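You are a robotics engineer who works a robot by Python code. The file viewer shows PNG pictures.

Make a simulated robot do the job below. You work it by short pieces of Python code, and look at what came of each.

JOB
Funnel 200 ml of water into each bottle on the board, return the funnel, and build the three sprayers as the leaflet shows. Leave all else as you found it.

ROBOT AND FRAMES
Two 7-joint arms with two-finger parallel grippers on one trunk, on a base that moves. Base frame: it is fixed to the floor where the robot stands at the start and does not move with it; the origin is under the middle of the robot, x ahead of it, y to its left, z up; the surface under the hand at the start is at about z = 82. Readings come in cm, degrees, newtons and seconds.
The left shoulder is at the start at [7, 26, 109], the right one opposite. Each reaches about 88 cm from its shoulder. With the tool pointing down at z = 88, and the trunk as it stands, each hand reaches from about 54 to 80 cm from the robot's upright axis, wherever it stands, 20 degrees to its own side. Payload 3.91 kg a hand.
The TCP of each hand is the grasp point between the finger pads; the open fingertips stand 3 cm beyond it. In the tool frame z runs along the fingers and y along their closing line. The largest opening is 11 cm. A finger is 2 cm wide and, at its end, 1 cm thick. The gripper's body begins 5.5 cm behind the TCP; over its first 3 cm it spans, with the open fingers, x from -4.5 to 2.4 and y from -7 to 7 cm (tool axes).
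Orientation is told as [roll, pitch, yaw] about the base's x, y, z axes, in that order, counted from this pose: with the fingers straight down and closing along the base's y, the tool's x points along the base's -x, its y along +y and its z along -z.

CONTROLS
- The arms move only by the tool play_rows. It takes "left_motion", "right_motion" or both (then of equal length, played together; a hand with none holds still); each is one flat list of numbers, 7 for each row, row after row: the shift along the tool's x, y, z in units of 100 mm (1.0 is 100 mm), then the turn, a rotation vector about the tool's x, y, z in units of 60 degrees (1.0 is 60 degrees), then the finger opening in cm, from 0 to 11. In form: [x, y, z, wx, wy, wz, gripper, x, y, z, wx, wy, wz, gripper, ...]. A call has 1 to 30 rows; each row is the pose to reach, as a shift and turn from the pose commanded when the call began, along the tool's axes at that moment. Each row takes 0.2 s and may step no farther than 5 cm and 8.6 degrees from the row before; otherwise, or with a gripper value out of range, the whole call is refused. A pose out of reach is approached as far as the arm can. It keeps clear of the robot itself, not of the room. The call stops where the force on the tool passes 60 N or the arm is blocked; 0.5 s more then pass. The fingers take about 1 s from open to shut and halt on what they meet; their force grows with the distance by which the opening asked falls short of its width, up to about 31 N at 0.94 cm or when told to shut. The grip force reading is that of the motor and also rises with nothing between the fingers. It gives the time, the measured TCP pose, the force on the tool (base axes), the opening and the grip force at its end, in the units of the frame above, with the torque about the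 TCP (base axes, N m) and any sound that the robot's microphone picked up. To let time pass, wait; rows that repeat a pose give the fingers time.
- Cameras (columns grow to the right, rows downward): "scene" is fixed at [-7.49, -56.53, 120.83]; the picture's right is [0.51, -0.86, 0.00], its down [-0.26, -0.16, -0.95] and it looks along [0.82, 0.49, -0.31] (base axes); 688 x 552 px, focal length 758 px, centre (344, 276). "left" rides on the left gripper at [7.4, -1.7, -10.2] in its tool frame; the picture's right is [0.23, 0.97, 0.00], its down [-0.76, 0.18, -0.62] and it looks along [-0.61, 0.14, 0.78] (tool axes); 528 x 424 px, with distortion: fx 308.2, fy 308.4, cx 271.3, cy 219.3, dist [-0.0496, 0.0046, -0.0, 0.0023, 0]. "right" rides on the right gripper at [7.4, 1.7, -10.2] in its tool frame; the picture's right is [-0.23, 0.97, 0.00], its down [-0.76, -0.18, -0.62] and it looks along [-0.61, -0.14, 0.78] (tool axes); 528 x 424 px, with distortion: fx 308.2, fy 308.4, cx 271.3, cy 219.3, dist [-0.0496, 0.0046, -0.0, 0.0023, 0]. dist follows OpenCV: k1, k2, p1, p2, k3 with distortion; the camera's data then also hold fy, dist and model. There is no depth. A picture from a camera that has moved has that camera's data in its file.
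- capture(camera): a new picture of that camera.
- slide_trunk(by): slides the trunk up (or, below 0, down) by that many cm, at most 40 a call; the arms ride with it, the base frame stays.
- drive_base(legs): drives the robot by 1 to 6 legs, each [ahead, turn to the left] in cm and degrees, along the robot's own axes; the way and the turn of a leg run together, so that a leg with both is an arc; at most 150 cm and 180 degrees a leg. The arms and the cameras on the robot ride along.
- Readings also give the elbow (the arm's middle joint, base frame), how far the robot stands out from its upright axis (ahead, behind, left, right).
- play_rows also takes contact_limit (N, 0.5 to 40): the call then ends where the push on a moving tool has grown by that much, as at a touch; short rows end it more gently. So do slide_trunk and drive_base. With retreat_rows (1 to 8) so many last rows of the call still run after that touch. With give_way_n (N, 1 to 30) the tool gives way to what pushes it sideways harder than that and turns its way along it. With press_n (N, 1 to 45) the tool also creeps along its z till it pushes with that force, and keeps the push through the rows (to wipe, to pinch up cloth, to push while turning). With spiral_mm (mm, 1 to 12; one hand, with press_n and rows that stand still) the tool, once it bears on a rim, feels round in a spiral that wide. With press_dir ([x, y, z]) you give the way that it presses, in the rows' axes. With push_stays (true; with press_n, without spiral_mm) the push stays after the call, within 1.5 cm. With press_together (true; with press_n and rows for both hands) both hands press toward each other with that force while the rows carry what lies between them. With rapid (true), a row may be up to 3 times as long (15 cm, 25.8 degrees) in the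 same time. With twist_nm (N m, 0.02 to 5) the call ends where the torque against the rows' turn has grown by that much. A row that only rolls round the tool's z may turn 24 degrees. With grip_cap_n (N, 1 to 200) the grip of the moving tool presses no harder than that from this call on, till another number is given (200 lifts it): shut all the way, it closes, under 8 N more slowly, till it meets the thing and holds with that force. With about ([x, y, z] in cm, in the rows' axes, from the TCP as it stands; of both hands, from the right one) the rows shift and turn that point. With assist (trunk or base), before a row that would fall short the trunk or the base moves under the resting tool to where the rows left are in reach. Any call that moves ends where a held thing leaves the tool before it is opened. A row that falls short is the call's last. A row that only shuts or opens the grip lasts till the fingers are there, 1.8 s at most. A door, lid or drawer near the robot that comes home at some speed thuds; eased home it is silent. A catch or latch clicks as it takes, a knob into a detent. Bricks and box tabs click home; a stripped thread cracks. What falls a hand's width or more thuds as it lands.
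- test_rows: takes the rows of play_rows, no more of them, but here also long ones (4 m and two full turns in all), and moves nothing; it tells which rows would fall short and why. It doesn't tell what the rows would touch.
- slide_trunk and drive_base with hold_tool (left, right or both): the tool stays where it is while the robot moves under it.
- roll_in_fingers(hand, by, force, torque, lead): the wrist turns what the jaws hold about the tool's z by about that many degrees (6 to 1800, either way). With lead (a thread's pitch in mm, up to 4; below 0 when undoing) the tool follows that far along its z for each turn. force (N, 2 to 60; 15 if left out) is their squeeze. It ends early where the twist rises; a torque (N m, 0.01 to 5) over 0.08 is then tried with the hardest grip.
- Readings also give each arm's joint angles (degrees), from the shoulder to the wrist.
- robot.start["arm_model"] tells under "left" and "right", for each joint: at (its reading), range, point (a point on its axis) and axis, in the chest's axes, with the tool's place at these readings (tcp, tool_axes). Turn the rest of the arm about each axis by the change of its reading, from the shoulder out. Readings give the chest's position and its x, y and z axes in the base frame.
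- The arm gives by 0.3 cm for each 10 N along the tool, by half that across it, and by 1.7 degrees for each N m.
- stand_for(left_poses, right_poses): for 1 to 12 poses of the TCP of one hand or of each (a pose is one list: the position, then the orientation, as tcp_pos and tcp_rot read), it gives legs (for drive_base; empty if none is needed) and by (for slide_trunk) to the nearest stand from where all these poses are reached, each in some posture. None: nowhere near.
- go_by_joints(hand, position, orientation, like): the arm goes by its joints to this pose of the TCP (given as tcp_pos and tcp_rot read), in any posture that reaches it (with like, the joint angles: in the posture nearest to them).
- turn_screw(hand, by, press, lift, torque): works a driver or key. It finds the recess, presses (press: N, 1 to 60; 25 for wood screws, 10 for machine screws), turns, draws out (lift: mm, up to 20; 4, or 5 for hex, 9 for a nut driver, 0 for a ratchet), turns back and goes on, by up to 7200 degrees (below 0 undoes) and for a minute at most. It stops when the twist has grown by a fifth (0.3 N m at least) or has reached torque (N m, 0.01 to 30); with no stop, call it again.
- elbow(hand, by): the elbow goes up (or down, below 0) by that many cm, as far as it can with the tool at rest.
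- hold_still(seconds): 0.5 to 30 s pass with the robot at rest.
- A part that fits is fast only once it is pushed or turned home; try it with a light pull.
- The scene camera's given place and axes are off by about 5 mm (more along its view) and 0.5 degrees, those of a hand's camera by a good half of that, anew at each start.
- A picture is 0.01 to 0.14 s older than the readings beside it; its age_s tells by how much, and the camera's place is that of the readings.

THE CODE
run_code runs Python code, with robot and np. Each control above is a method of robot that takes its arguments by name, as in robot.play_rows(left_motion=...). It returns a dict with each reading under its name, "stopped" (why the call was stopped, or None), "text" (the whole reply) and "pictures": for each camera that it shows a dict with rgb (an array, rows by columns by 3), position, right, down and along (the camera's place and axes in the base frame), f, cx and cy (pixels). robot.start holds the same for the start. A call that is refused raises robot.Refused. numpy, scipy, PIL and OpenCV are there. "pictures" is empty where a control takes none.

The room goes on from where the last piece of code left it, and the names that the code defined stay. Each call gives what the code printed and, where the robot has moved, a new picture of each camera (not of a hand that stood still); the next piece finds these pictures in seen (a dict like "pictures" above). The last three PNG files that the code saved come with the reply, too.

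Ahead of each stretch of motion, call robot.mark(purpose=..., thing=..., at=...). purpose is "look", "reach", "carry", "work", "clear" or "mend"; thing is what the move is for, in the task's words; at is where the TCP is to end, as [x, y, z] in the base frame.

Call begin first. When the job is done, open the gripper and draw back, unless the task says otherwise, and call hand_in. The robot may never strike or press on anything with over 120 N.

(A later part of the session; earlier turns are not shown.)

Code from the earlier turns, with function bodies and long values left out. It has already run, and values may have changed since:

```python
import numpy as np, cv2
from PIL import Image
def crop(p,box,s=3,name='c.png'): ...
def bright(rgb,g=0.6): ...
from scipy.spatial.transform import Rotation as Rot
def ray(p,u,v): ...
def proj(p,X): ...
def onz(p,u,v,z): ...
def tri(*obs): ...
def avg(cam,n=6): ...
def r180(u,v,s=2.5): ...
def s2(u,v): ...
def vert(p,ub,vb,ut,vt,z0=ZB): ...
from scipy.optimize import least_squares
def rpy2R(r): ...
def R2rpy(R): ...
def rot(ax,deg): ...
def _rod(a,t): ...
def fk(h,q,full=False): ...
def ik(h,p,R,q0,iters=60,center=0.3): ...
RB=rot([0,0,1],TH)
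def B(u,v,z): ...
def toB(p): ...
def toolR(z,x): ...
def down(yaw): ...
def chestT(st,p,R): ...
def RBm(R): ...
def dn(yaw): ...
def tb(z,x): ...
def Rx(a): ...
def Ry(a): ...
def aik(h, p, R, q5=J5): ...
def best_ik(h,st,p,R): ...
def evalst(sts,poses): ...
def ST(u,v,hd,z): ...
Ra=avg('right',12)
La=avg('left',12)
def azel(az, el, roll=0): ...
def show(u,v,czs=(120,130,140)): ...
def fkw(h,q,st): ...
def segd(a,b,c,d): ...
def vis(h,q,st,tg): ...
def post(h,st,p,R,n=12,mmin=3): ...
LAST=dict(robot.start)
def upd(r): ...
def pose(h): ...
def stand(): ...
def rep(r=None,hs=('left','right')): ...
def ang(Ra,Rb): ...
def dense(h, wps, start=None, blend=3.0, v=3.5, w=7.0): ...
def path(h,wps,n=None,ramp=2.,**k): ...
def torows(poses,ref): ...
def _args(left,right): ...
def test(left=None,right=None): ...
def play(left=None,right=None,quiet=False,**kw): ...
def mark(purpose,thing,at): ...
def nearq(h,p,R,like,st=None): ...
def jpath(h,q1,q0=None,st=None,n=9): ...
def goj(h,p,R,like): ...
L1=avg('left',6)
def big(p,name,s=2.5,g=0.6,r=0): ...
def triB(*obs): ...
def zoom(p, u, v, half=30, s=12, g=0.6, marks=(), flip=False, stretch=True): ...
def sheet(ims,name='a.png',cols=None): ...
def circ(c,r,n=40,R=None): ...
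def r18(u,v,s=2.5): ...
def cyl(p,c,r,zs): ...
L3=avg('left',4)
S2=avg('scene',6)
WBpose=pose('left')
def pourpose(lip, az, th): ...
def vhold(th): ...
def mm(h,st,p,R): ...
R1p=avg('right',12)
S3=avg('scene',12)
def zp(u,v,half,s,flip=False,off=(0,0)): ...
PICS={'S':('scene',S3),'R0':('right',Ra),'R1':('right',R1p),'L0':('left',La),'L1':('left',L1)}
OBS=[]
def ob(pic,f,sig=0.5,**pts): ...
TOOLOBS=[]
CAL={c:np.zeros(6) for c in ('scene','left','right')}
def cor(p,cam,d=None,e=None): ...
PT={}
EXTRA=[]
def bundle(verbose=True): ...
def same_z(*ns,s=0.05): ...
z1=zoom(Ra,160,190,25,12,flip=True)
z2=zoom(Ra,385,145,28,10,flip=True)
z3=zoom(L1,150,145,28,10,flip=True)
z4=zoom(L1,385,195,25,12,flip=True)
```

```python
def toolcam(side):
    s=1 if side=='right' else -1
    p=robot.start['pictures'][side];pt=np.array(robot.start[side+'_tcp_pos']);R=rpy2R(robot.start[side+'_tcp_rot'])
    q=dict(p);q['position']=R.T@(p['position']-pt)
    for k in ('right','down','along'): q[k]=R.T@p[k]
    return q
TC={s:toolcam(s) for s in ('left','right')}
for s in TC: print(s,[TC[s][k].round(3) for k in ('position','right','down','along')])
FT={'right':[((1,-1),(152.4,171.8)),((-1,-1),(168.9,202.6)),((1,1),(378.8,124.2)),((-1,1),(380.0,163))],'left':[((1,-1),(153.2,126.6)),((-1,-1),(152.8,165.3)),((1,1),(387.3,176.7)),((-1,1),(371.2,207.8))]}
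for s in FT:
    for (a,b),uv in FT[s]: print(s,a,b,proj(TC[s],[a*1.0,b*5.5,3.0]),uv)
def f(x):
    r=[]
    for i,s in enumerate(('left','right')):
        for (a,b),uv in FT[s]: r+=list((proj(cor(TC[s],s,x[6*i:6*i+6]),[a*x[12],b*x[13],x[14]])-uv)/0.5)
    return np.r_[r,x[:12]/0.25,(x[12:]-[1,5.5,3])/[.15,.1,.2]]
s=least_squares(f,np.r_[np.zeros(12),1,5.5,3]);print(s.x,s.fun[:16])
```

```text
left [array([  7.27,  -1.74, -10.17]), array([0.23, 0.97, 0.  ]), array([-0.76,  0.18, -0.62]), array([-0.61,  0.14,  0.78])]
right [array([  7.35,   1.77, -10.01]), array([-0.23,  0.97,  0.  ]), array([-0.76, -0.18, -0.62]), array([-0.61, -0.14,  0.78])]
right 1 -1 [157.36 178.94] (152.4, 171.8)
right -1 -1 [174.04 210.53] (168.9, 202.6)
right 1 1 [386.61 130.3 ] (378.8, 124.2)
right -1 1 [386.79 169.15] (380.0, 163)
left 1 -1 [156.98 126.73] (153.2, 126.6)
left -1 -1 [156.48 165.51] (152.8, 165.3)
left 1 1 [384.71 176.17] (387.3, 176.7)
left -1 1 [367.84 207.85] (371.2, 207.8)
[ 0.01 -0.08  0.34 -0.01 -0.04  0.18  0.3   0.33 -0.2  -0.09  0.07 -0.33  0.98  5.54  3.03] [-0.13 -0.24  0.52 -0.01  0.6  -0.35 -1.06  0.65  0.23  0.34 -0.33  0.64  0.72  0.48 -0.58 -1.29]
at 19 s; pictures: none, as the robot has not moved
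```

```python
def rel(p,ps): return ps[1].T@(p['position']-ps[0])
print(rel(L3,WBpose),rel(R1p,pose('right')),rel(avg('left',1),pose('left')),rel(avg('left',1),pose('left')),rel(Ra,(np.array(robot.start['right_tcp_pos']),rpy2R(robot.start['right_tcp_rot']))))
print([robot.capture(camera='right')['pictures']['right']['position'] for i in range(3)], seen['right']['position'])
for h in ('left','right'):
    A=np.array(LAST['chest axes']).T;p,R=fk(h,LAST[h+'_joint angles']);print(h,A@p+LAST['chest position'],pose(h)[0],ang(A@R,pose(h)[1]))
```

```text
[  7.45  -1.68 -10.27] [  7.54   1.6  -10.09] [  7.5   -1.69 -10.28] [  7.5   -1.69 -10.28] [  7.35   1.77 -10.01]
[array([ 23.68,   7.94, 149.81]), array([ 23.68,   7.94, 149.81]), array([ 23.68,   7.94, 149.81])] [ 23.68   7.94 149.81]
left [ 58.14  40.38 106.82] [ 58.05  40.52 106.79] 0.16417792848763899
right [ 31.17   6.15 139.53] [ 31.2    6.34 139.71] 0.139709694950638
at 19 s; pictures: none, as the robot has not moved
```

```python
for s,sg in (('left',-1),('right',1)):
    al=np.array([-0.6066,-sg*0.1411,0.7824]);al/=np.linalg.norm(al);rt=np.array([-sg*0.1411,0.6066,0]);rt/=np.linalg.norm(rt)
    TC[s].update(position=np.array([7.42,sg*1.70,-10.17]),along=al,right=rt,down=np.cross(al,rt))
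TOOLOBS.clear()
for s in FT:
    for (a,b),uv in FT[s]: TOOLOBS.append((s,TC[s],np.array([a*0.985,b*5.52,3.0]),np.array(uv),0.9))
import inspect
_src_e=np.array([.07,.07,.07,.08,.08,.08])
def bundle(verbose=True):
    names=sorted({o[1] for o in OBS});names=[n for n in names if sum(o[1]==n for o in OBS)>1]
    pics=list(PICS);cams=list(CAL)
    X0=[tri(*[(cor(PICS[o[0]][1],PICS[o[0]][0]),*o[2]) for o in OBS if o[1]==n])[0] for n in names]
    x0=np.r_[np.concatenate([CAL[c] for c in cams]),np.zeros(6*len(pics)),np.ravel(X0)]
    pri={'scene':np.array([.45,.45,.9,.4,.4,.4]),'left':np.array([.25,.25,.35,.25,.25,.25]),'right':np.array([.25,.25,.35,.25,.25,.25])}
    ob_=[o for o in OBS if o[1] in names];idx={k:[i for i,o in enumerate(ob_) if o[0]==k] for k in pics}
    def res(x,split=False):
        C={c:x[6*i:6*i+6] for i,c in enumerate(cams)};E={k:x[18+6*i:24+6*i] for i,k in enumerate(pics)};X=dict(zip(names,x[18+6*len(pics):].reshape(-1,3)))
        r=np.zeros((len(ob_),2));Pc={k:cor(PICS[k][1],PICS[k][0],C[PICS[k][0]],E[k]) for k in pics}
        for k in pics:
            if idx[k]: r[idx[k]]=np.atleast_2d(proj(Pc[k],[X[ob_[i][1]] for i in idx[k]]))-[ob_[i][2] for i in idx[k]]
        rt=[(proj(cor(p,cam,C[cam]),W)-uv,sg) for cam,p,W,uv,sg in TOOLOBS]
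        if split: return C,E,X,r,rt,Pc
        return np.concatenate([(r/np.array([o[3] for o in ob_])[:,None]).ravel()]+[a/s for a,s in rt]+[C[c]/pri[c] for c in cams]+[E[k]/(_src_e if PICS[k][0]!='scene' else 1e-3) for k in pics]+[np.atleast_1d(f(X)) for f in EXTRA])
    s=least_squares(res,x0,loss='soft_l1',f_scale=2.0);C,E,X,r,rt,Pc=res(s.x,True);PC.update(Pc)
    cov=np.sqrt(np.diag(np.linalg.inv(s.jac.T@s.jac)))
    for i,c in enumerate(cams): CAL[c]=C[c].copy();print(c,C[c],'+-',cov[6*i:6*i+6])
    PT.update({n:toB(X[n]) for n in names})
    print('rms px %.2f'%np.sqrt((r**2).mean()),'worst',[(ob_[i][0],ob_[i][1],r[i].round(1).tolist()) for i in np.argsort(-np.abs(r).max(1))[:5]],'tool',[a.round(1).tolist() for a,s_ in rt])
    if verbose: print('; '.join('%s %s'%(n,PT[n]) for n in names))
PC={}
pT,RT=WBpose
TOOLOBS.append(('scene',S2,pT+RT@np.array([0,-4.15,3.0]),np.array([223.4,202.6]),1.2))
bundle()
def fitcirc(views,x0,fix={}):
    # views: [(corrected picture, [pixels])]; horizontal circle u,v,z,r in board axes
    free=[i for i in range(4) if i not in fix]
    def full(y):
        x=np.array(x0,float);x[free]=y
        for i in fix:x[i]=fix[i]
        return x
    def f(y):
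        x=full(y);r=[]
        for p,pts in views:
            c=proj(p,circ(x[:3],x[3],400));a=c[:-1];d=c[1:]-a
            for q in pts:
                t=np.clip(((q-a)*d).sum(1)/(d*d).sum(1),0,1);e=q-(a+t[:,None]*d);i=np.argmin((e*e).sum(1));r.append((e[i,0]*d[i,1]-e[i,1]*d[i,0])/np.linalg.norm(d[i]))
        return r
    s=least_squares(f,np.array(x0,float)[free]);return full(s.x),np.round(s.fun,1)
fa=zp(140,170,(140,105),5,True);fb=zp(400,130,(128,110),7,True)
vL=[np.array(fa(*a)) for a in [(450,73),(410,115),(393,175),(405,245),(460,325),(540,375),(640,398),(715,397),(800,132),(838,185)]]
vR=[np.array(fb(*a)) for a in [(350,850),(420,872),(463,950),(440,1040),(350,1135),(240,1178),(160,1158),(122,1095),(200,925),(270,872)]]
FUN,e=fitcirc([(PC['L0'],vL),(PC['R1'],vR)],[36.9,55.3,90,4.5]);print(FUN,e)
print('tab',toB(onz(PC['L0'],*fa(373,115),FUN[2])))
```

```text
scene [-0.26  0.02 -0.66  0.38 -0.21  0.38] +- [0.29 0.26 0.29 0.15 0.15 0.19]
left [-0.04  0.03  0.42 -0.13  0.02  0.  ] +- [0.06 0.05 0.06 0.19 0.2  0.15]
right [ 0.28  0.28 -0.04 -0.15  0.32 -0.12] +- [0.06 0.05 0.06 0.15 0.17 0.12]
rms px 0.26 worst [('R1', 'rkFL', [1.1, 0.1]), ('R1', 'nozR', [-0.2, 0.9]), ('R1', 'neckR', [0.4, 0.7]), ('L1', 'neckR', [-0.3, -0.6]), ('R1', 'nozG', [-0.3, 0.5])] tool [[0.2, 0.4], [0.1, 0.8], [0.2, -0.2], [-0.4, -0.8], [0.1, -0.1], [0.5, 0.4], [0.1, -0.5], [-0.8, 0.3], [-0.8, -0.8]]
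disc1 [ 62.78  42.64 100.21]; disc2 [62.78 35.16 96.14]; disc3 [62.76 27.65 98.17]; hhG [ 52.47 -13.6   89.72]; hhR [52.43 -4.43 89.74]; hhY [52.45  4.75 89.73]; holeY [35.76 17.16 87.85]; leaf [ 86.31  30.16 108.4 ]; neckG [44.05 -2.53 98.27]; neckR [53.64 37.81 96.43]; neckY [ 46.08  18.93 100.35]; nozG [ 33.98 -13.12  86.72]; nozR [33.96  2.83 86.75]; nozY [33.98 -5.14 86.76]; nub1 [ 62.8   42.65 101.57]; nub2 [62.8  35.19 97.58]; nub3 [62.82 27.68 99.56]; rkBR [41.01 11.75 87.78]; rkFL [30.65 45.61 87.77]; rkFR [30.8  11.73 87.76]; tabC [27.01 62.58 81.57]; wbtop [ 76.92  52.4  111.5 ]
[36.85 55.64 90.4   4.52] [-0.5  0.2  0.9  0.1 -1.3 -1.3 -0.3 -0.  -0.9 -0.2 -0.2  0.5  0.4  0.7  1.4  1.3  0.8 -0.1  0.3 -0.1]
tab [36.88 60.79 90.4 ]
at 19 s; pictures: none, as the robot has not moved
```

```python
mark('reach','funnel',(36.85,55.6,90.3))
r=robot.drive_base(legs=[[0,42]]);rep(r)
Rf=azel(62,45,180);df=RB.T@Rf[:,2];pf=np.array([36.85,55.6,90.3])
pw=pf-12*df+[0,0,1]
print('grasp');post('right',stand(),B(*(pf-0.5*df)),Rf,mmin=12)
print('wayin');post('right',stand(),B(*pw),Rf,mmin=12)
```

```text
t 21.9 stopped: None
  left P [ -1.91  70.91 106.85] z [ 0.8   0.6  -0.08] x [-0.07 -0.05 -1.  ] F [ 0.  -0.8 -8.7] T [ 0.06 -0.02 -0.01] w 7.9 21.6 q [ 47.  66. -98.  97.  44.  -5.  69.]
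  right P [ 11.97  29.47 139.6 ] z [ 0. -0. -1.] x [-0.55 -0.84  0.  ] F [ 0.7  0.1 -0.4] T [ 0.01 -0.02  0.03] w 11.02 0.1 q [ 137.   -6.  -83.  106.  -74.   45. -149.]
  stand [ -0.04   0.12 138.97] hd 56.7
grasp
   [  73.   -6. -129.   58.  -29.  -37.  149.] m17 elbow [ 40.  24. 126.]
   [  66.   -1. -113.   58.  -26.  -44.  130.] m22 elbow [ 42.  22. 123.]
   [ 59.   3. -98.  59. -20. -49. 111.] m26 elbow [ 42.  19. 119.]
   [ 52.   4. -85.  60. -13. -52.  92.] m27 elbow [ 42.  17. 116.]
   [ 46.   3. -74.  61.  -4. -54.  74.] m26 elbow [ 40.  15. 113.]
   [ 40.   1. -64.  61.   4. -54.  56.] m24 elbow [ 38.  14. 111.]
   [ 34.  -3. -53.  60.  13. -52.  38.] m20 elbow [ 34.  13. 109.]
   [ 30.  -8. -41.  59.  20. -49.  19.] m15 elbow [ 30.  13. 108.]
wayin
   [ 67.   8. -95.  90. -58. -65. 148.] m24 elbow [ 47.  20. 124.]
   [ 57.  11. -81.  91. -52. -71. 129.] m32 elbow [ 47.  16. 119.]
   [ 50.  12. -73.  92. -41. -75. 110.] m35 elbow [ 46.  14. 116.]
   [ 45.  12. -69.  94. -26. -78.  92.] m35 elbow [ 45.  12. 113.]
   [ 41.  12. -67.  94. -10. -78.  74.] m35 elbow [ 44.  10. 111.]
   [ 37.  10. -67.  94.   7. -79.  56.] m33 elbow [ 42.   9. 110.]
   [ 34.   8. -65.  94.  24. -78.  37.] m31 elbow [ 40.   9. 108.]
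   [ 31.   4. -62.  92.  40. -76.  19.] m27 elbow [ 37.   9. 107.]
   [ 26.  -2. -56.  91.  51. -72.   0.] m21 elbow [ 33.   9. 106.]
   [ 20. -11. -44.  90.  58. -65. -21.] m12 elbow [ 26.   9. 105.]
at 22 s; pictures: scene, right, left
```

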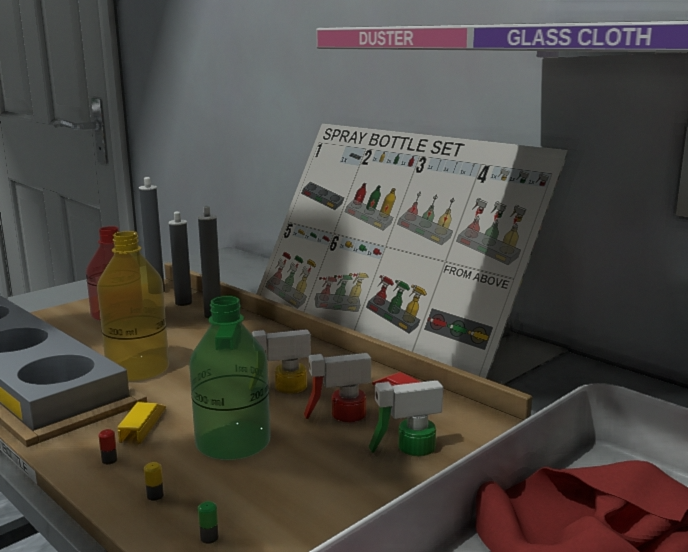

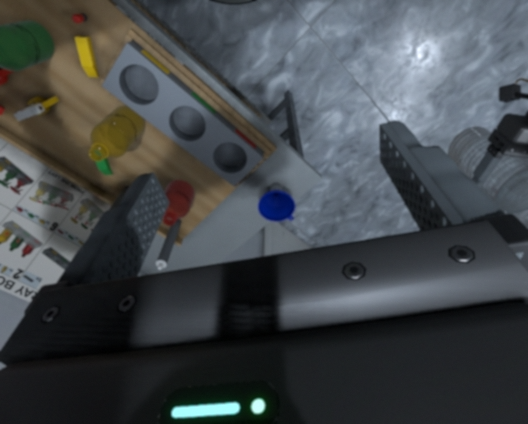

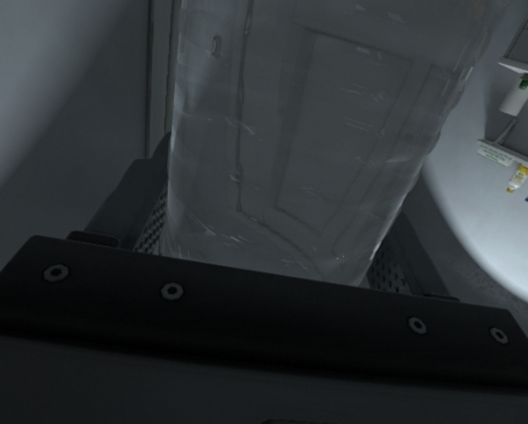

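```python
R2p=avg('right',8)
qw,m=nearq('right',pw,Rf,[55,11,-80,91,-50,-72,125]);print(qw,m);jpath('right',qw)
Image.fromarray(zoom(R2p,190,140,(150,135),6,flip=True)).save('a.png')
```

```text
[ 55.71  10.95 -79.24  91.05 -50.   -72.44 124.89] 33.95042207255822
  tcp [ 12.  29. 140.] z [-0.  0. -1.] wrist [ 12.  29. 159.] elbow [ 34.  16. 167.]
  tcp [ 12.  35. 137.] z [-0.2  0.1 -1. ] wrist [ 15.  33. 156.] elbow [ 37.  20. 162.]
  tcp [ 12.  41. 134.] z [-0.3  0.3 -0.9] wrist [ 18.  36. 152.] elbow [ 41.  22. 156.]
  tcp [ 13.  46. 131.] z [-0.4  0.4 -0.8] wrist [ 20.  38. 147.] elbow [ 43.  23. 150.]
  tcp [ 16.  50. 127.] z [-0.3  0.6 -0.7] wrist [ 22.  40. 141.] elbow [ 45.  24. 144.]
  tcp [ 19.  53. 121.] z [-0.2  0.7 -0.7] wrist [ 24.  40. 135.] elbow [ 46.  23. 137.]
  tcp [ 24.  54. 115.] z [-0.1  0.7 -0.7] wrist [ 26.  40. 128.] elbow [ 47.  22. 130.]
  tcp [ 29.  52. 107.] z [ 0.1  0.7 -0.7] wrist [ 26.  39. 121.] elbow [ 47.  19. 124.]
  tcp [ 33.  48. 100.] z [ 0.3  0.6 -0.7] wrist [ 27.  36. 113.] elbow [ 46.  16. 118.]
at 22 s; pictures: a.png
```

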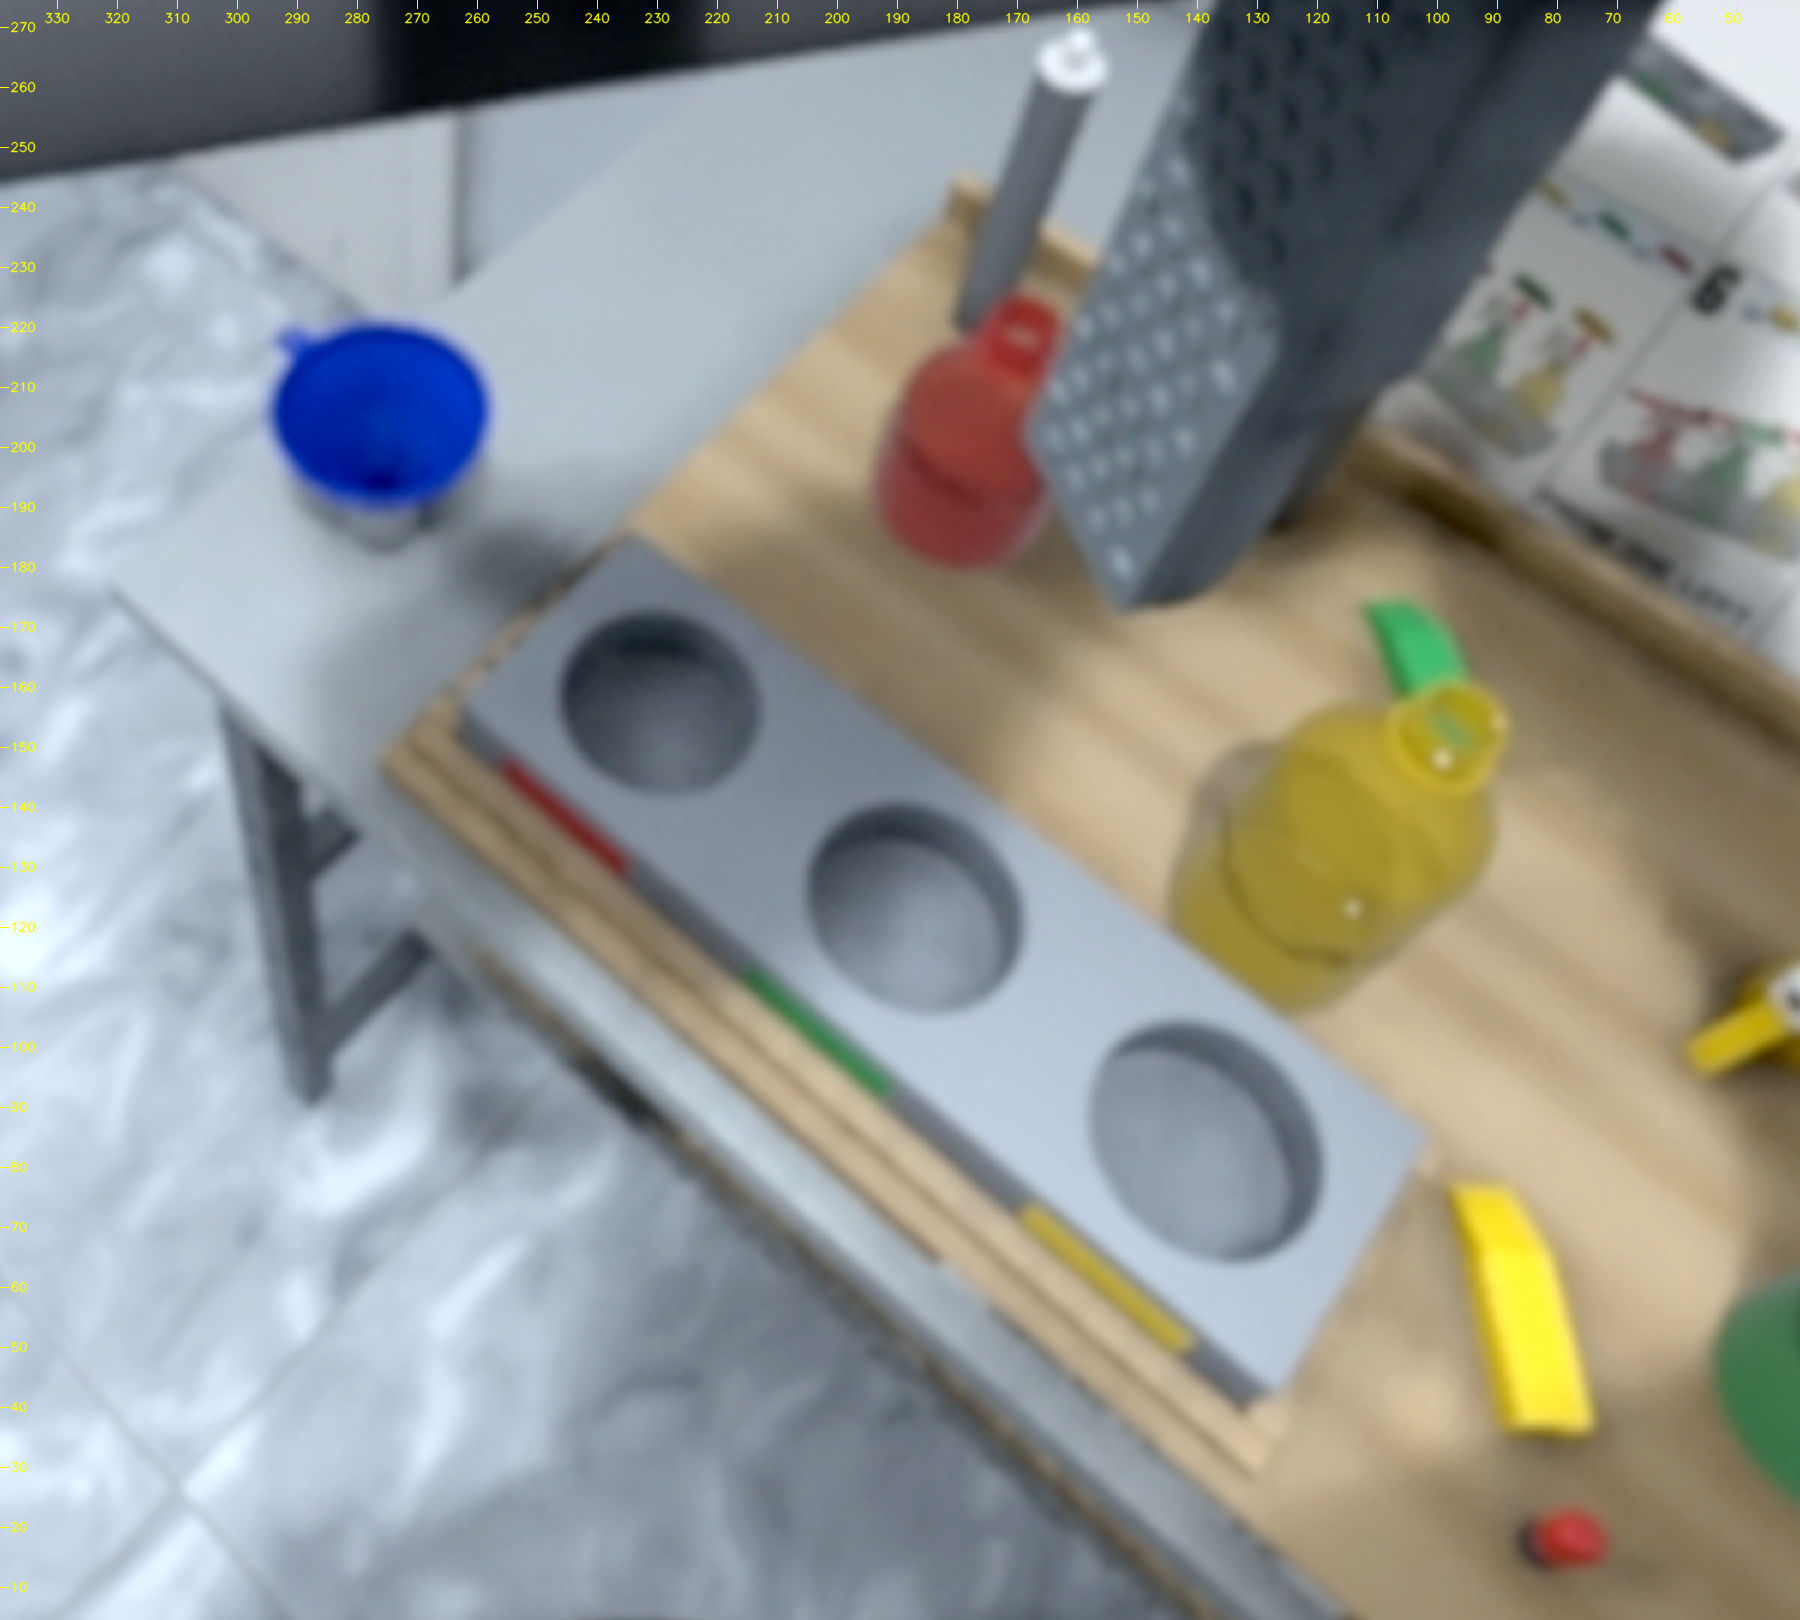

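```python
PICS['R2']=('right',R2p);f2=zp(190,140,(150,135),6,True)
ob('R2',f2,0.5,holeR=(660,703),holeG=(915,908),holeY=(1205,1140),rkBR=(1431,1136),rkFL=(465,706),rkBL=(629,533),disc1=(1072,62),nozR=(1575,1537),neckY=(1463,722))
ob('R2',f2,1.0,tabC=(110,590),rkFR=(1272,1396))
mark('reach','funnel',pf)
goj('right',pw,Rf,qw)
R3=avg('right',8)
same_z('rkBR','rkBL','holeY','holeG','holeR')
bundle()
c=cor(R3,'right')
Image.fromarray(zoom(R3,264,150,(200,150),4,flip=True,marks=[proj(c,circ(FUN[:3],FUN[3]))])).save('a.png')
```

```text
t 27.6 stopped: None
  right P [32.84 48.32 99.73] z [ 0.33  0.62 -0.71] x [-0.33 -0.63 -0.7 ] F [0.1 0.1 0.9] T [ 0.03 -0.   -0.04] w 11.02 0.1 q [ 55.  11. -78.  91. -50. -72. 124.]
  stand [  0.03   0.18 138.92] hd 56.6
scene [-0.23  0.19 -0.79  0.45 -0.2   0.37] +- [0.28 0.25 0.28 0.14 0.15 0.18]
left [-0.03  0.04  0.41 -0.1  -0.02  0.01] +- [0.06 0.05 0.06 0.18 0.2  0.15]
right [ 0.28  0.28 -0.04 -0.13  0.33 -0.1 ] +- [0.05 0.04 0.06 0.11 0.13 0.11]
rms px 0.33 worst [('R2', 'tabC', [0.4, 1.7]), ('R2', 'rkFR', [-1.0, 0.3]), ('R1', 'rkBL', [1.0, -0.4]), ('R2', 'nozR', [-0.9, 0.4]), ('R1', 'nozR', [-0.1, 0.8])] tool [[0.2, 0.5], [0.1, 0.9], [0.2, -0.2], [-0.5, -0.8], [0.2, 0.0], [0.6, 0.4], [0.0, -0.6], [-0.8, 0.2], [-0.9, -0.8]]
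disc1 [ 62.8   42.65 100.2 ]; disc2 [62.79 35.15 96.12]; disc3 [62.78 27.64 98.14]; hhG [ 52.49 -13.64  89.61]; hhR [52.47 -4.45 89.64]; hhY [52.49  4.75 89.62]; holeG [35.84 28.68 87.7 ]; holeR [35.88 40.17 87.7 ]; holeY [35.79 17.21 87.72]; leaf [ 86.35  30.13 108.41]; neckG [44.06 -2.54 98.18]; neckR [53.65 37.81 96.4 ]; neckY [ 46.09  18.94 100.29]; nozG [ 33.97 -13.16  86.6 ]; nozR [33.94  2.84 86.63]; nozY [33.97 -5.16 86.63]; nub1 [ 62.82  42.66 101.55]; nub2 [62.81 35.19 97.56]; nub3 [62.83 27.67 99.53]; rkBL [40.93 45.7  87.69]; rkBR [41.02 11.75 87.7 ]; rkFL [30.73 45.48 87.68]; rkFR [30.79 11.75 87.66]; tabC [27.01 62.52 81.53]; wbtop [ 76.94  52.4  111.51]
at 28 s; pictures: scene, right, a.png
```

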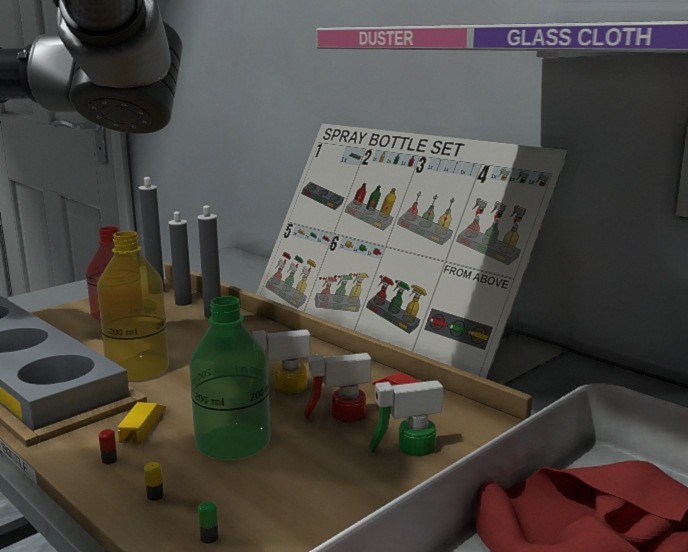

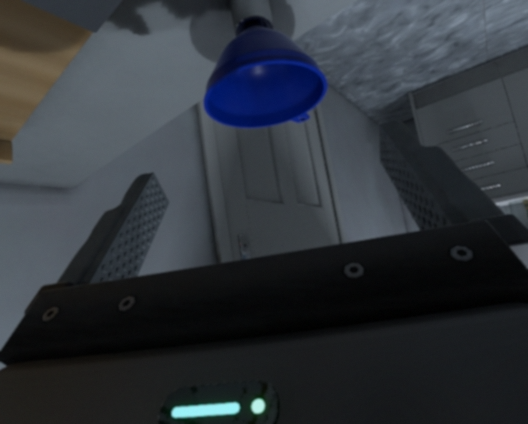

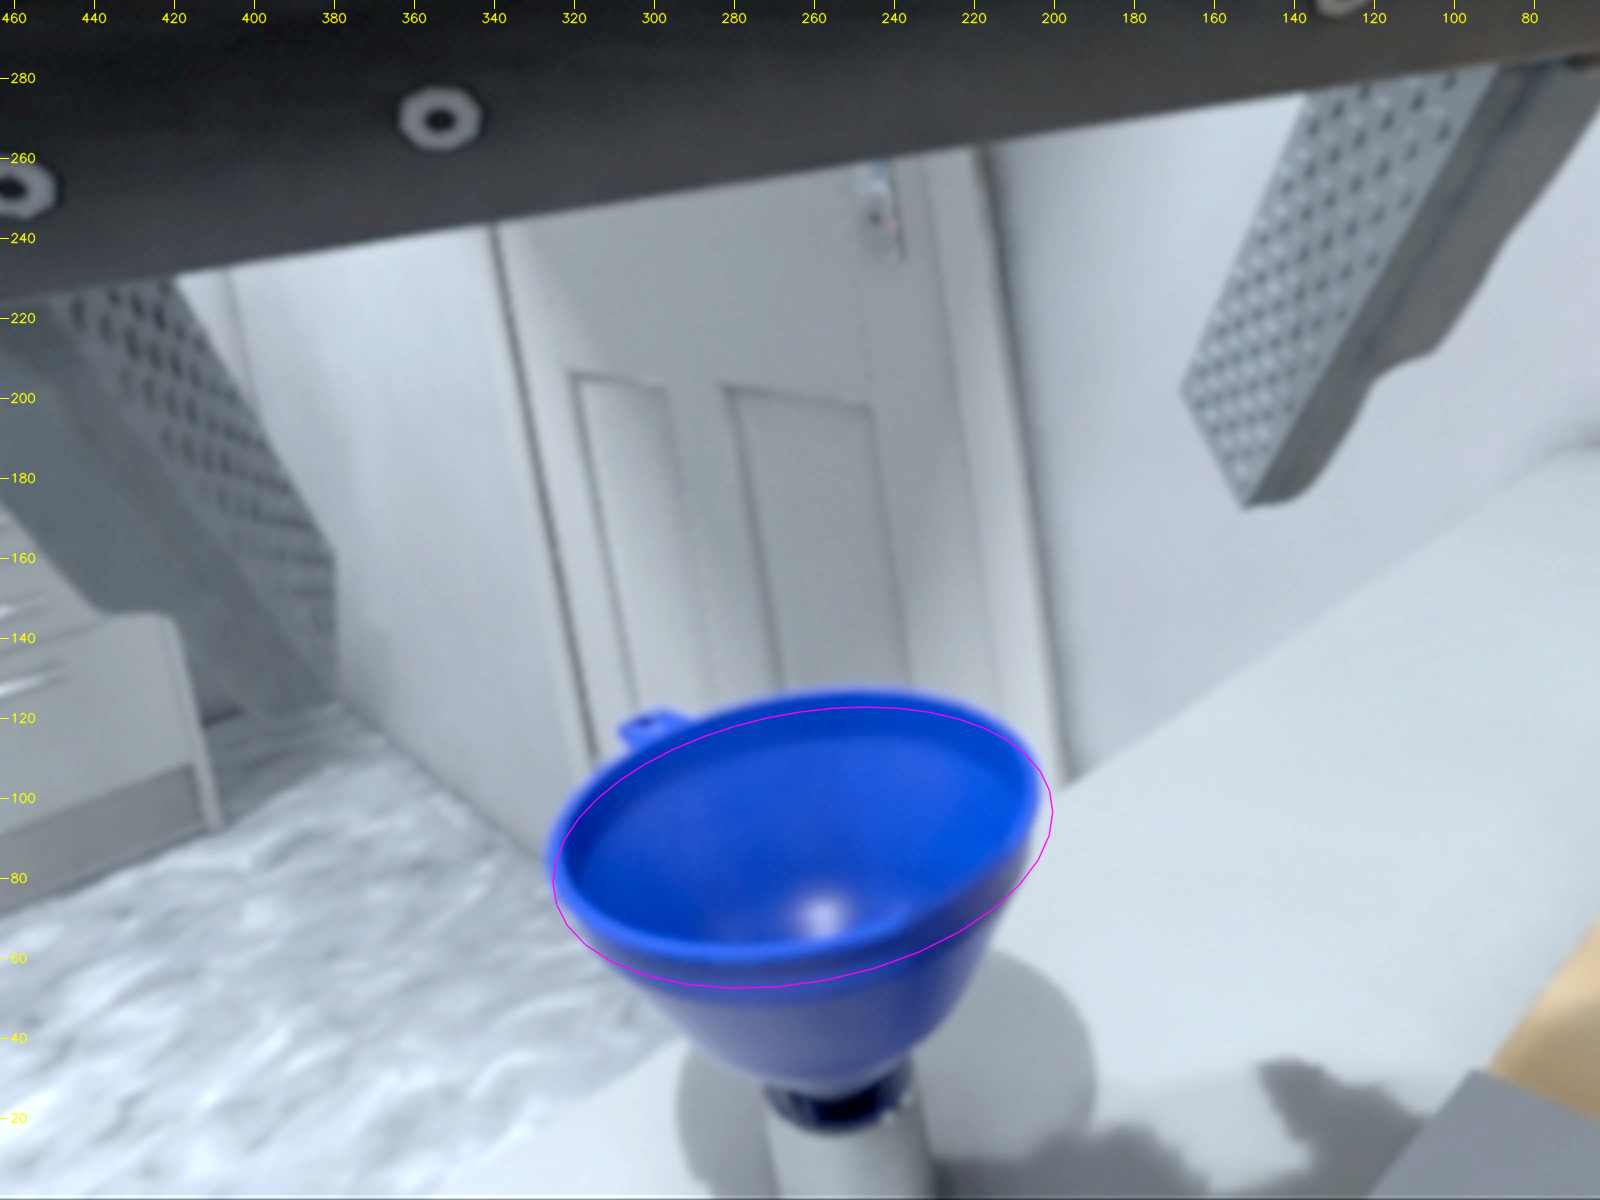

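```python
f3=zp(264,150,(200,150),4,True)
v3=[np.array(f3(*a)) for a in [(545,855),(600,765),(720,712),(860,688),(980,708),(1040,780),(1015,858),(930,912),(830,950),(720,963),(620,942),(565,900)]]
v2=[np.array(f2(*a)) for a in [(270,410),(380,323),(491,408),(380,507),(455,345),(305,480),(455,478)]]
FUN,e=fitcirc([(PC['R1'],vR),(PC['R2'],v2),(cor(R3,'right'),v3),(PC['L0'],vL)],FUN);print(FUN,e)
print(fitcirc([(PC['L0'],vL),(cor(R3,'right'),v3)],FUN)[0],fitcirc([(PC['R1'],vR),(cor(R3,'right'),v3)],FUN)[0])
```

```text
[36.7  55.62 90.83  4.47] [-0.5 -0.6 -1.2 -0.7  0.6  1.2  1.7  1.3  1.1  0.2  0.9  0.2 -0.2 -0.5 -0.1  0.5  0.   0.2 -1.5 -0.3 -1.  -1.5 -0.  -0.5  1.4  0.9  0.6  1.5  2.4
  0.9  0.9  0.4 -1.2 -3.2 -3.5 -2.5 -2.1  0.8  1.2]
[36.65 55.62 90.86  4.48] [36.68 55.44 90.99  4.43]
at 28 s; pictures: none, as the robot has not moved
```

```python
FUN0=np.array([36.7,55.56,90.9]);pf=FUN0-[0,0,0.4]-0.7*df
mark('reach','funnel',pf)
play(right=path('right',[(pf-4*df,Rf,11),(pf,Rf,11,0.6)],v=2.5))
R4=avg('right',4)
p,R=pose('right')
play(right=[(p,R,0.)],grip_cap_n=15)
FUNpose=pose('right');R5=avg('right',6)
sheet([zoom(x,264,150,(200,150),3,flip=True,marks=[proj(cor(x,'right'),circ(FUN0,4.46))]) for x in (R4,R5)],cols=1)
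```

```text
t 30.2 stopped: None
  > right joints allow a turn about the tool's z of: [160.0, -340.0]
  right P [36.49 54.81 91.05] z [ 0.34  0.62 -0.71] x [-0.33 -0.62 -0.71] F [-0.8 -0.7  0.1] T [ 0.01 -0.04  0.  ] w 11.02 0.0 q [ 60.   3. -99.  61. -22. -50. 113.]
  stand [ -0.02   0.24 138.87] hd 56.6
t 31.6 stopped: None
  > right joints allow a turn about the tool's z of: [160.0, -340.0]
  right P [36.53 54.78 91.17] z [ 0.34  0.62 -0.7 ] x [-0.33 -0.62 -0.71] F [-0.7  0.5  2.3] T [ 0.02 -0.04  0.04] w 8.46 9.4 q [ 60.   3. -98.  61. -22. -50. 113.]
  stand [ -0.04   0.22 138.87] hd 56.6
at 32 s; pictures: scene, right, a.png
```

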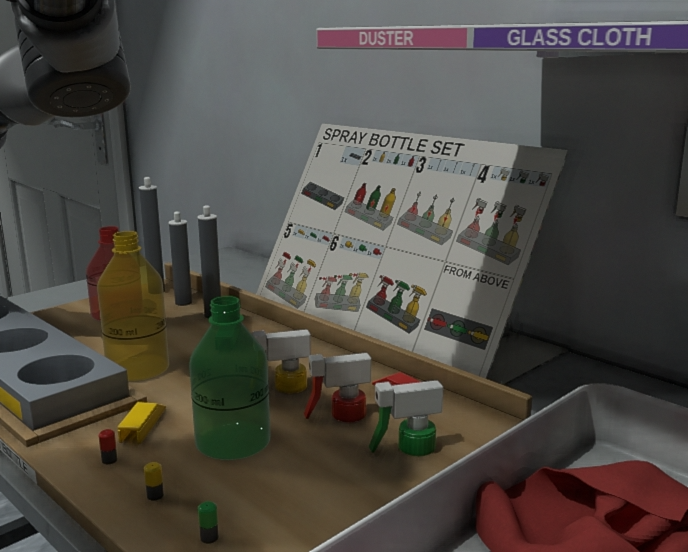

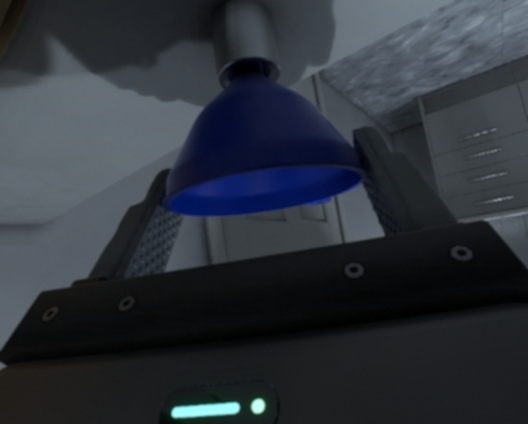

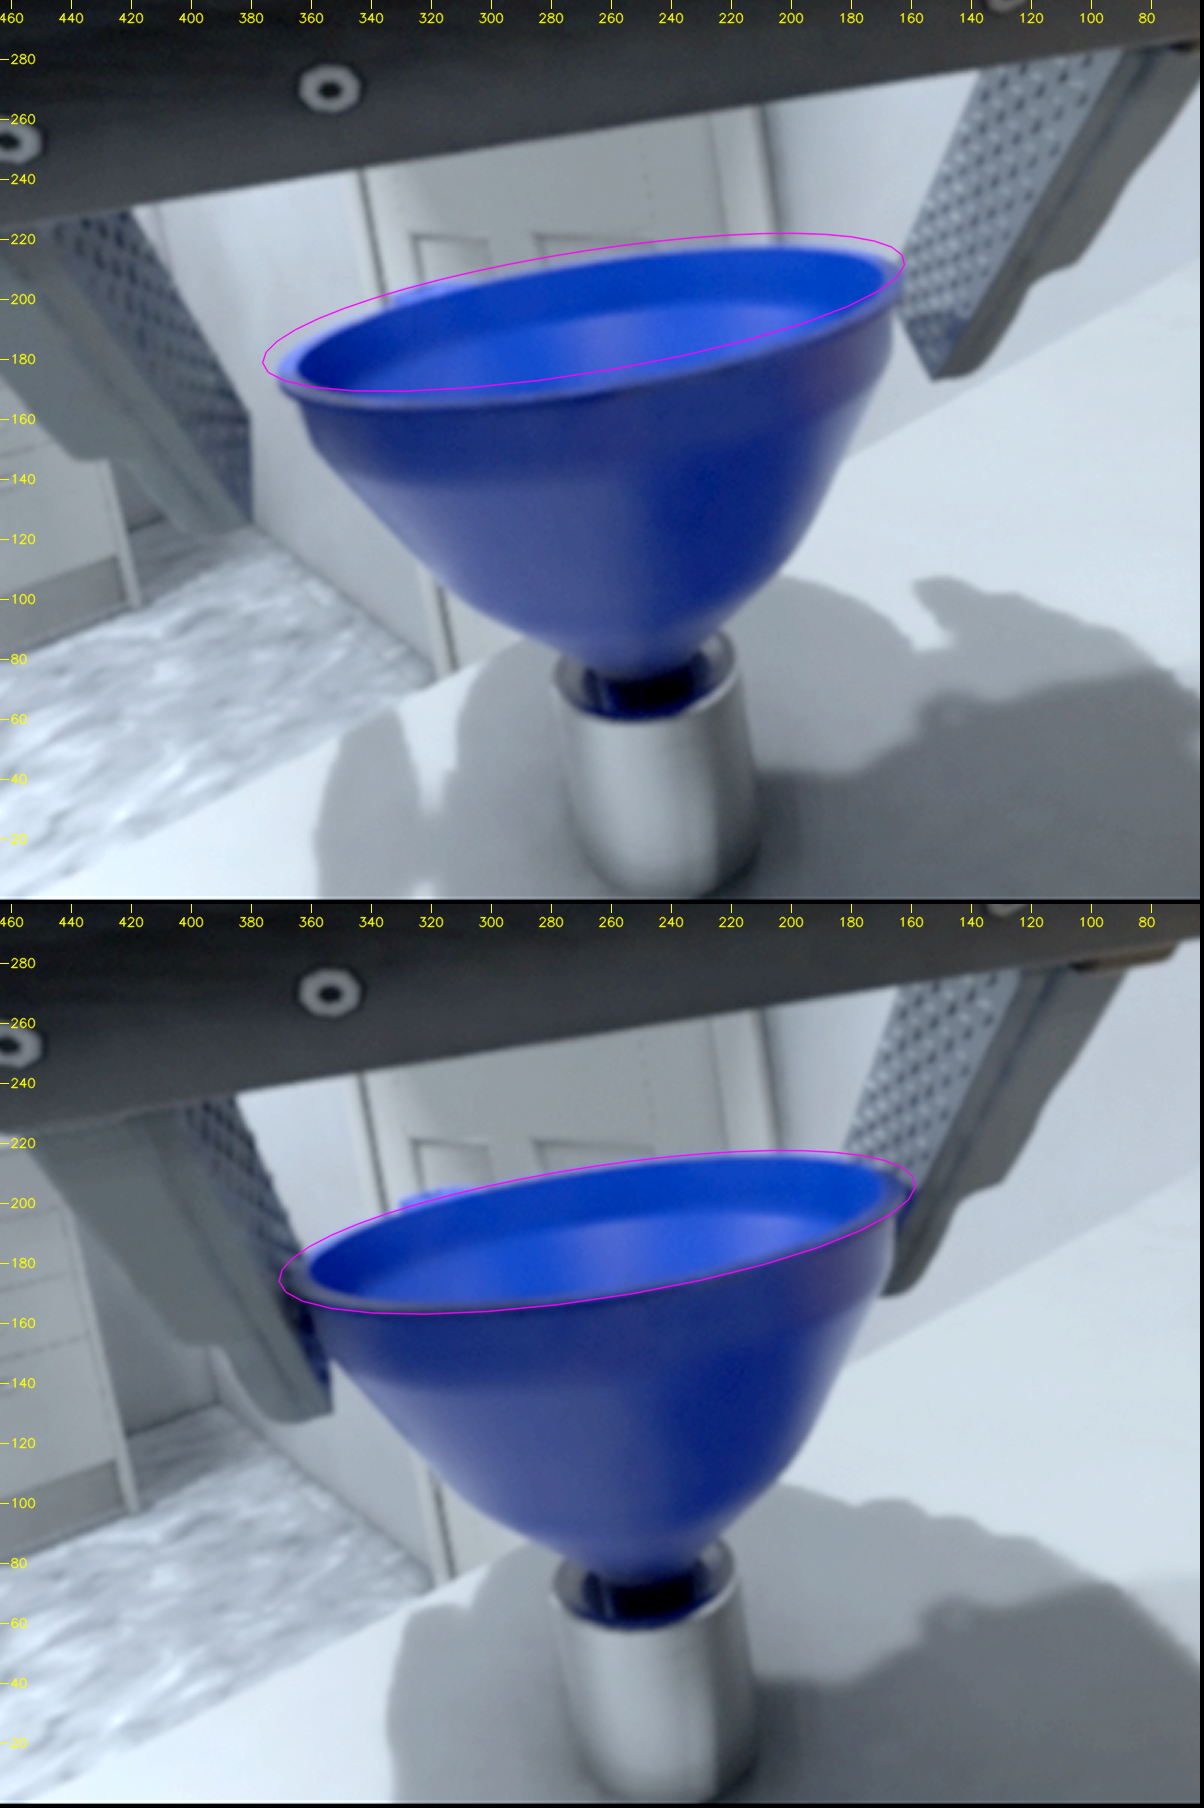

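```python
p,R=pose('right');p0=toB(p)
mark('carry','funnel',(53.3,37.3,108.5))
play(right=path('right',[(p0+[0,0,5],R,0,0.55),(p0+[-0.6,-0.9,17.5],R,0)],v=3.0))
r=robot.drive_base(legs=[[0,-21]]);rep(r)
R6=avg('right',8);S4=avg('scene',8);P6=pose('right')
sheet([zoom(R6,264,125,(130,125),4,flip=True),zoom(S4,110,190,(75,80),6)])
```

```text
t 34.0 stopped: None
  > right joints allow a turn about the tool's z of: [190.0, -360.0]
  right P [ 36.02  54.16 108.48] z [ 0.34  0.62 -0.71] x [-0.33 -0.62 -0.71] F [ 0.9  0.2 -0.5] T [ 0.01 -0.03  0.03] w 8.3 14.2 q [ 65.   6. -68.  82. -67. -66. 130.]
  stand [  0.07   0.25 138.6 ] hd 56.6
t 36.2 stopped: None
  left P [ 23.51  66.77 106.88] z [ 0.96  0.27 -0.08] x [-0.08 -0.02 -1.  ] F [ 0.1  0.8 -8.6] T [0.02 0.01 0.  ] w 7.9 21.5 q [ 47.  66. -98.  97.  44.  -5.  69.]
  right P [ 53.09  37.69 108.68] z [ 0.54  0.46 -0.71] x [-0.53 -0.46 -0.71] F [0.5 0.9 0.2] T [0.02 0.01 0.  ] w 8.3 14.7 q [ 65.   6. -68.  82. -67. -66. 130.]
  stand [  0.07   0.13 138.73] hd 35.7
at 36 s; pictures: scene, right, left
```

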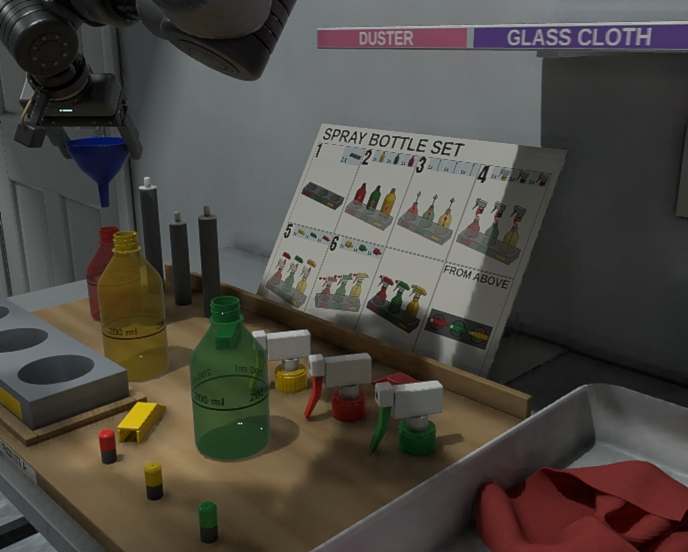

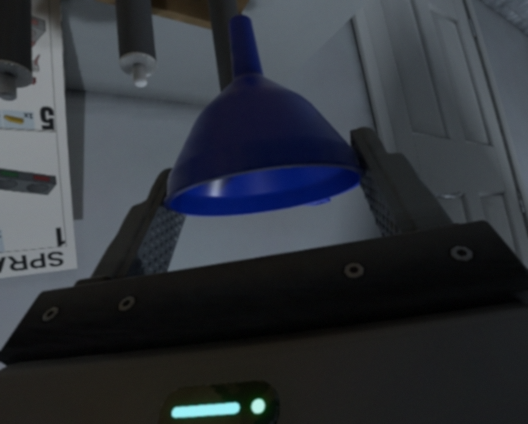

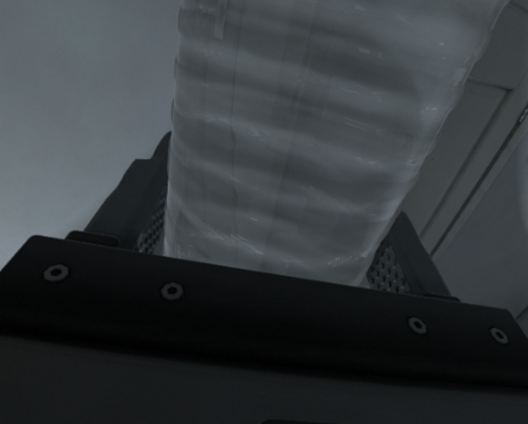

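```python
def sheet(ims,name='a.png',cols=None):
    cols=cols or len(ims);rows=[ims[i:i+cols] for i in range(0,len(ims),cols)]
    W=max(sum(i.shape[1]+4 for i in r) for r in rows);H=sum(max(i.shape[0] for i in r)+4 for r in rows)
    o=np.zeros((H,W,3),np.uint8);y=0;offs=[]
    for r in rows:
        x=0
        for i in r: o[y:y+i.shape[0],x:x+i.shape[1]]=i;offs.append((x,y));x+=i.shape[1]+4
        y+=max(i.shape[0] for i in r)+4
    if max(W,H)>2000: print('TOO BIG',W,H)
    if len(ims)>1: print(name,'offsets',offs)
    Image.fromarray(o).save(name)
FC=FUNpose[1].T@(B(*FUN0)-FUNpose[0]);FAX=FUNpose[1].T@np.array([0,0,1.]);print(FC,FAX)
def funpts(ps,d): return toB(ps[0]+ps[1]@(FC-d*FAX))
c=cor(R6,'right');cs=cor(S4,'scene')
mk=lambda c:[proj(c,circ(funpts(P6,0),4.43)),proj(c,circ(funpts(P6,8.3),0.5))]
sheet([zoom(R6,264,125,(130,125),4,flip=True,marks=mk(c)),zoom(S4,110,190,(75,80),6,marks=mk(cs)+[proj(cs,circ(PT['neckR'],1.2))])])
print(funpts(P6,0),funpts(P6,8.3),PT['neckR'])
```

```text
[-0.35  0.22  0.74] [-0.71 -0.01 -0.7 ]
a.png offsets [(0, 0), (1044, 0)]
[ 53.53  38.36 108.41] [ 53.49  38.39 100.11] [53.65 37.81 96.4 ]
at 36 s; pictures: a.png
```

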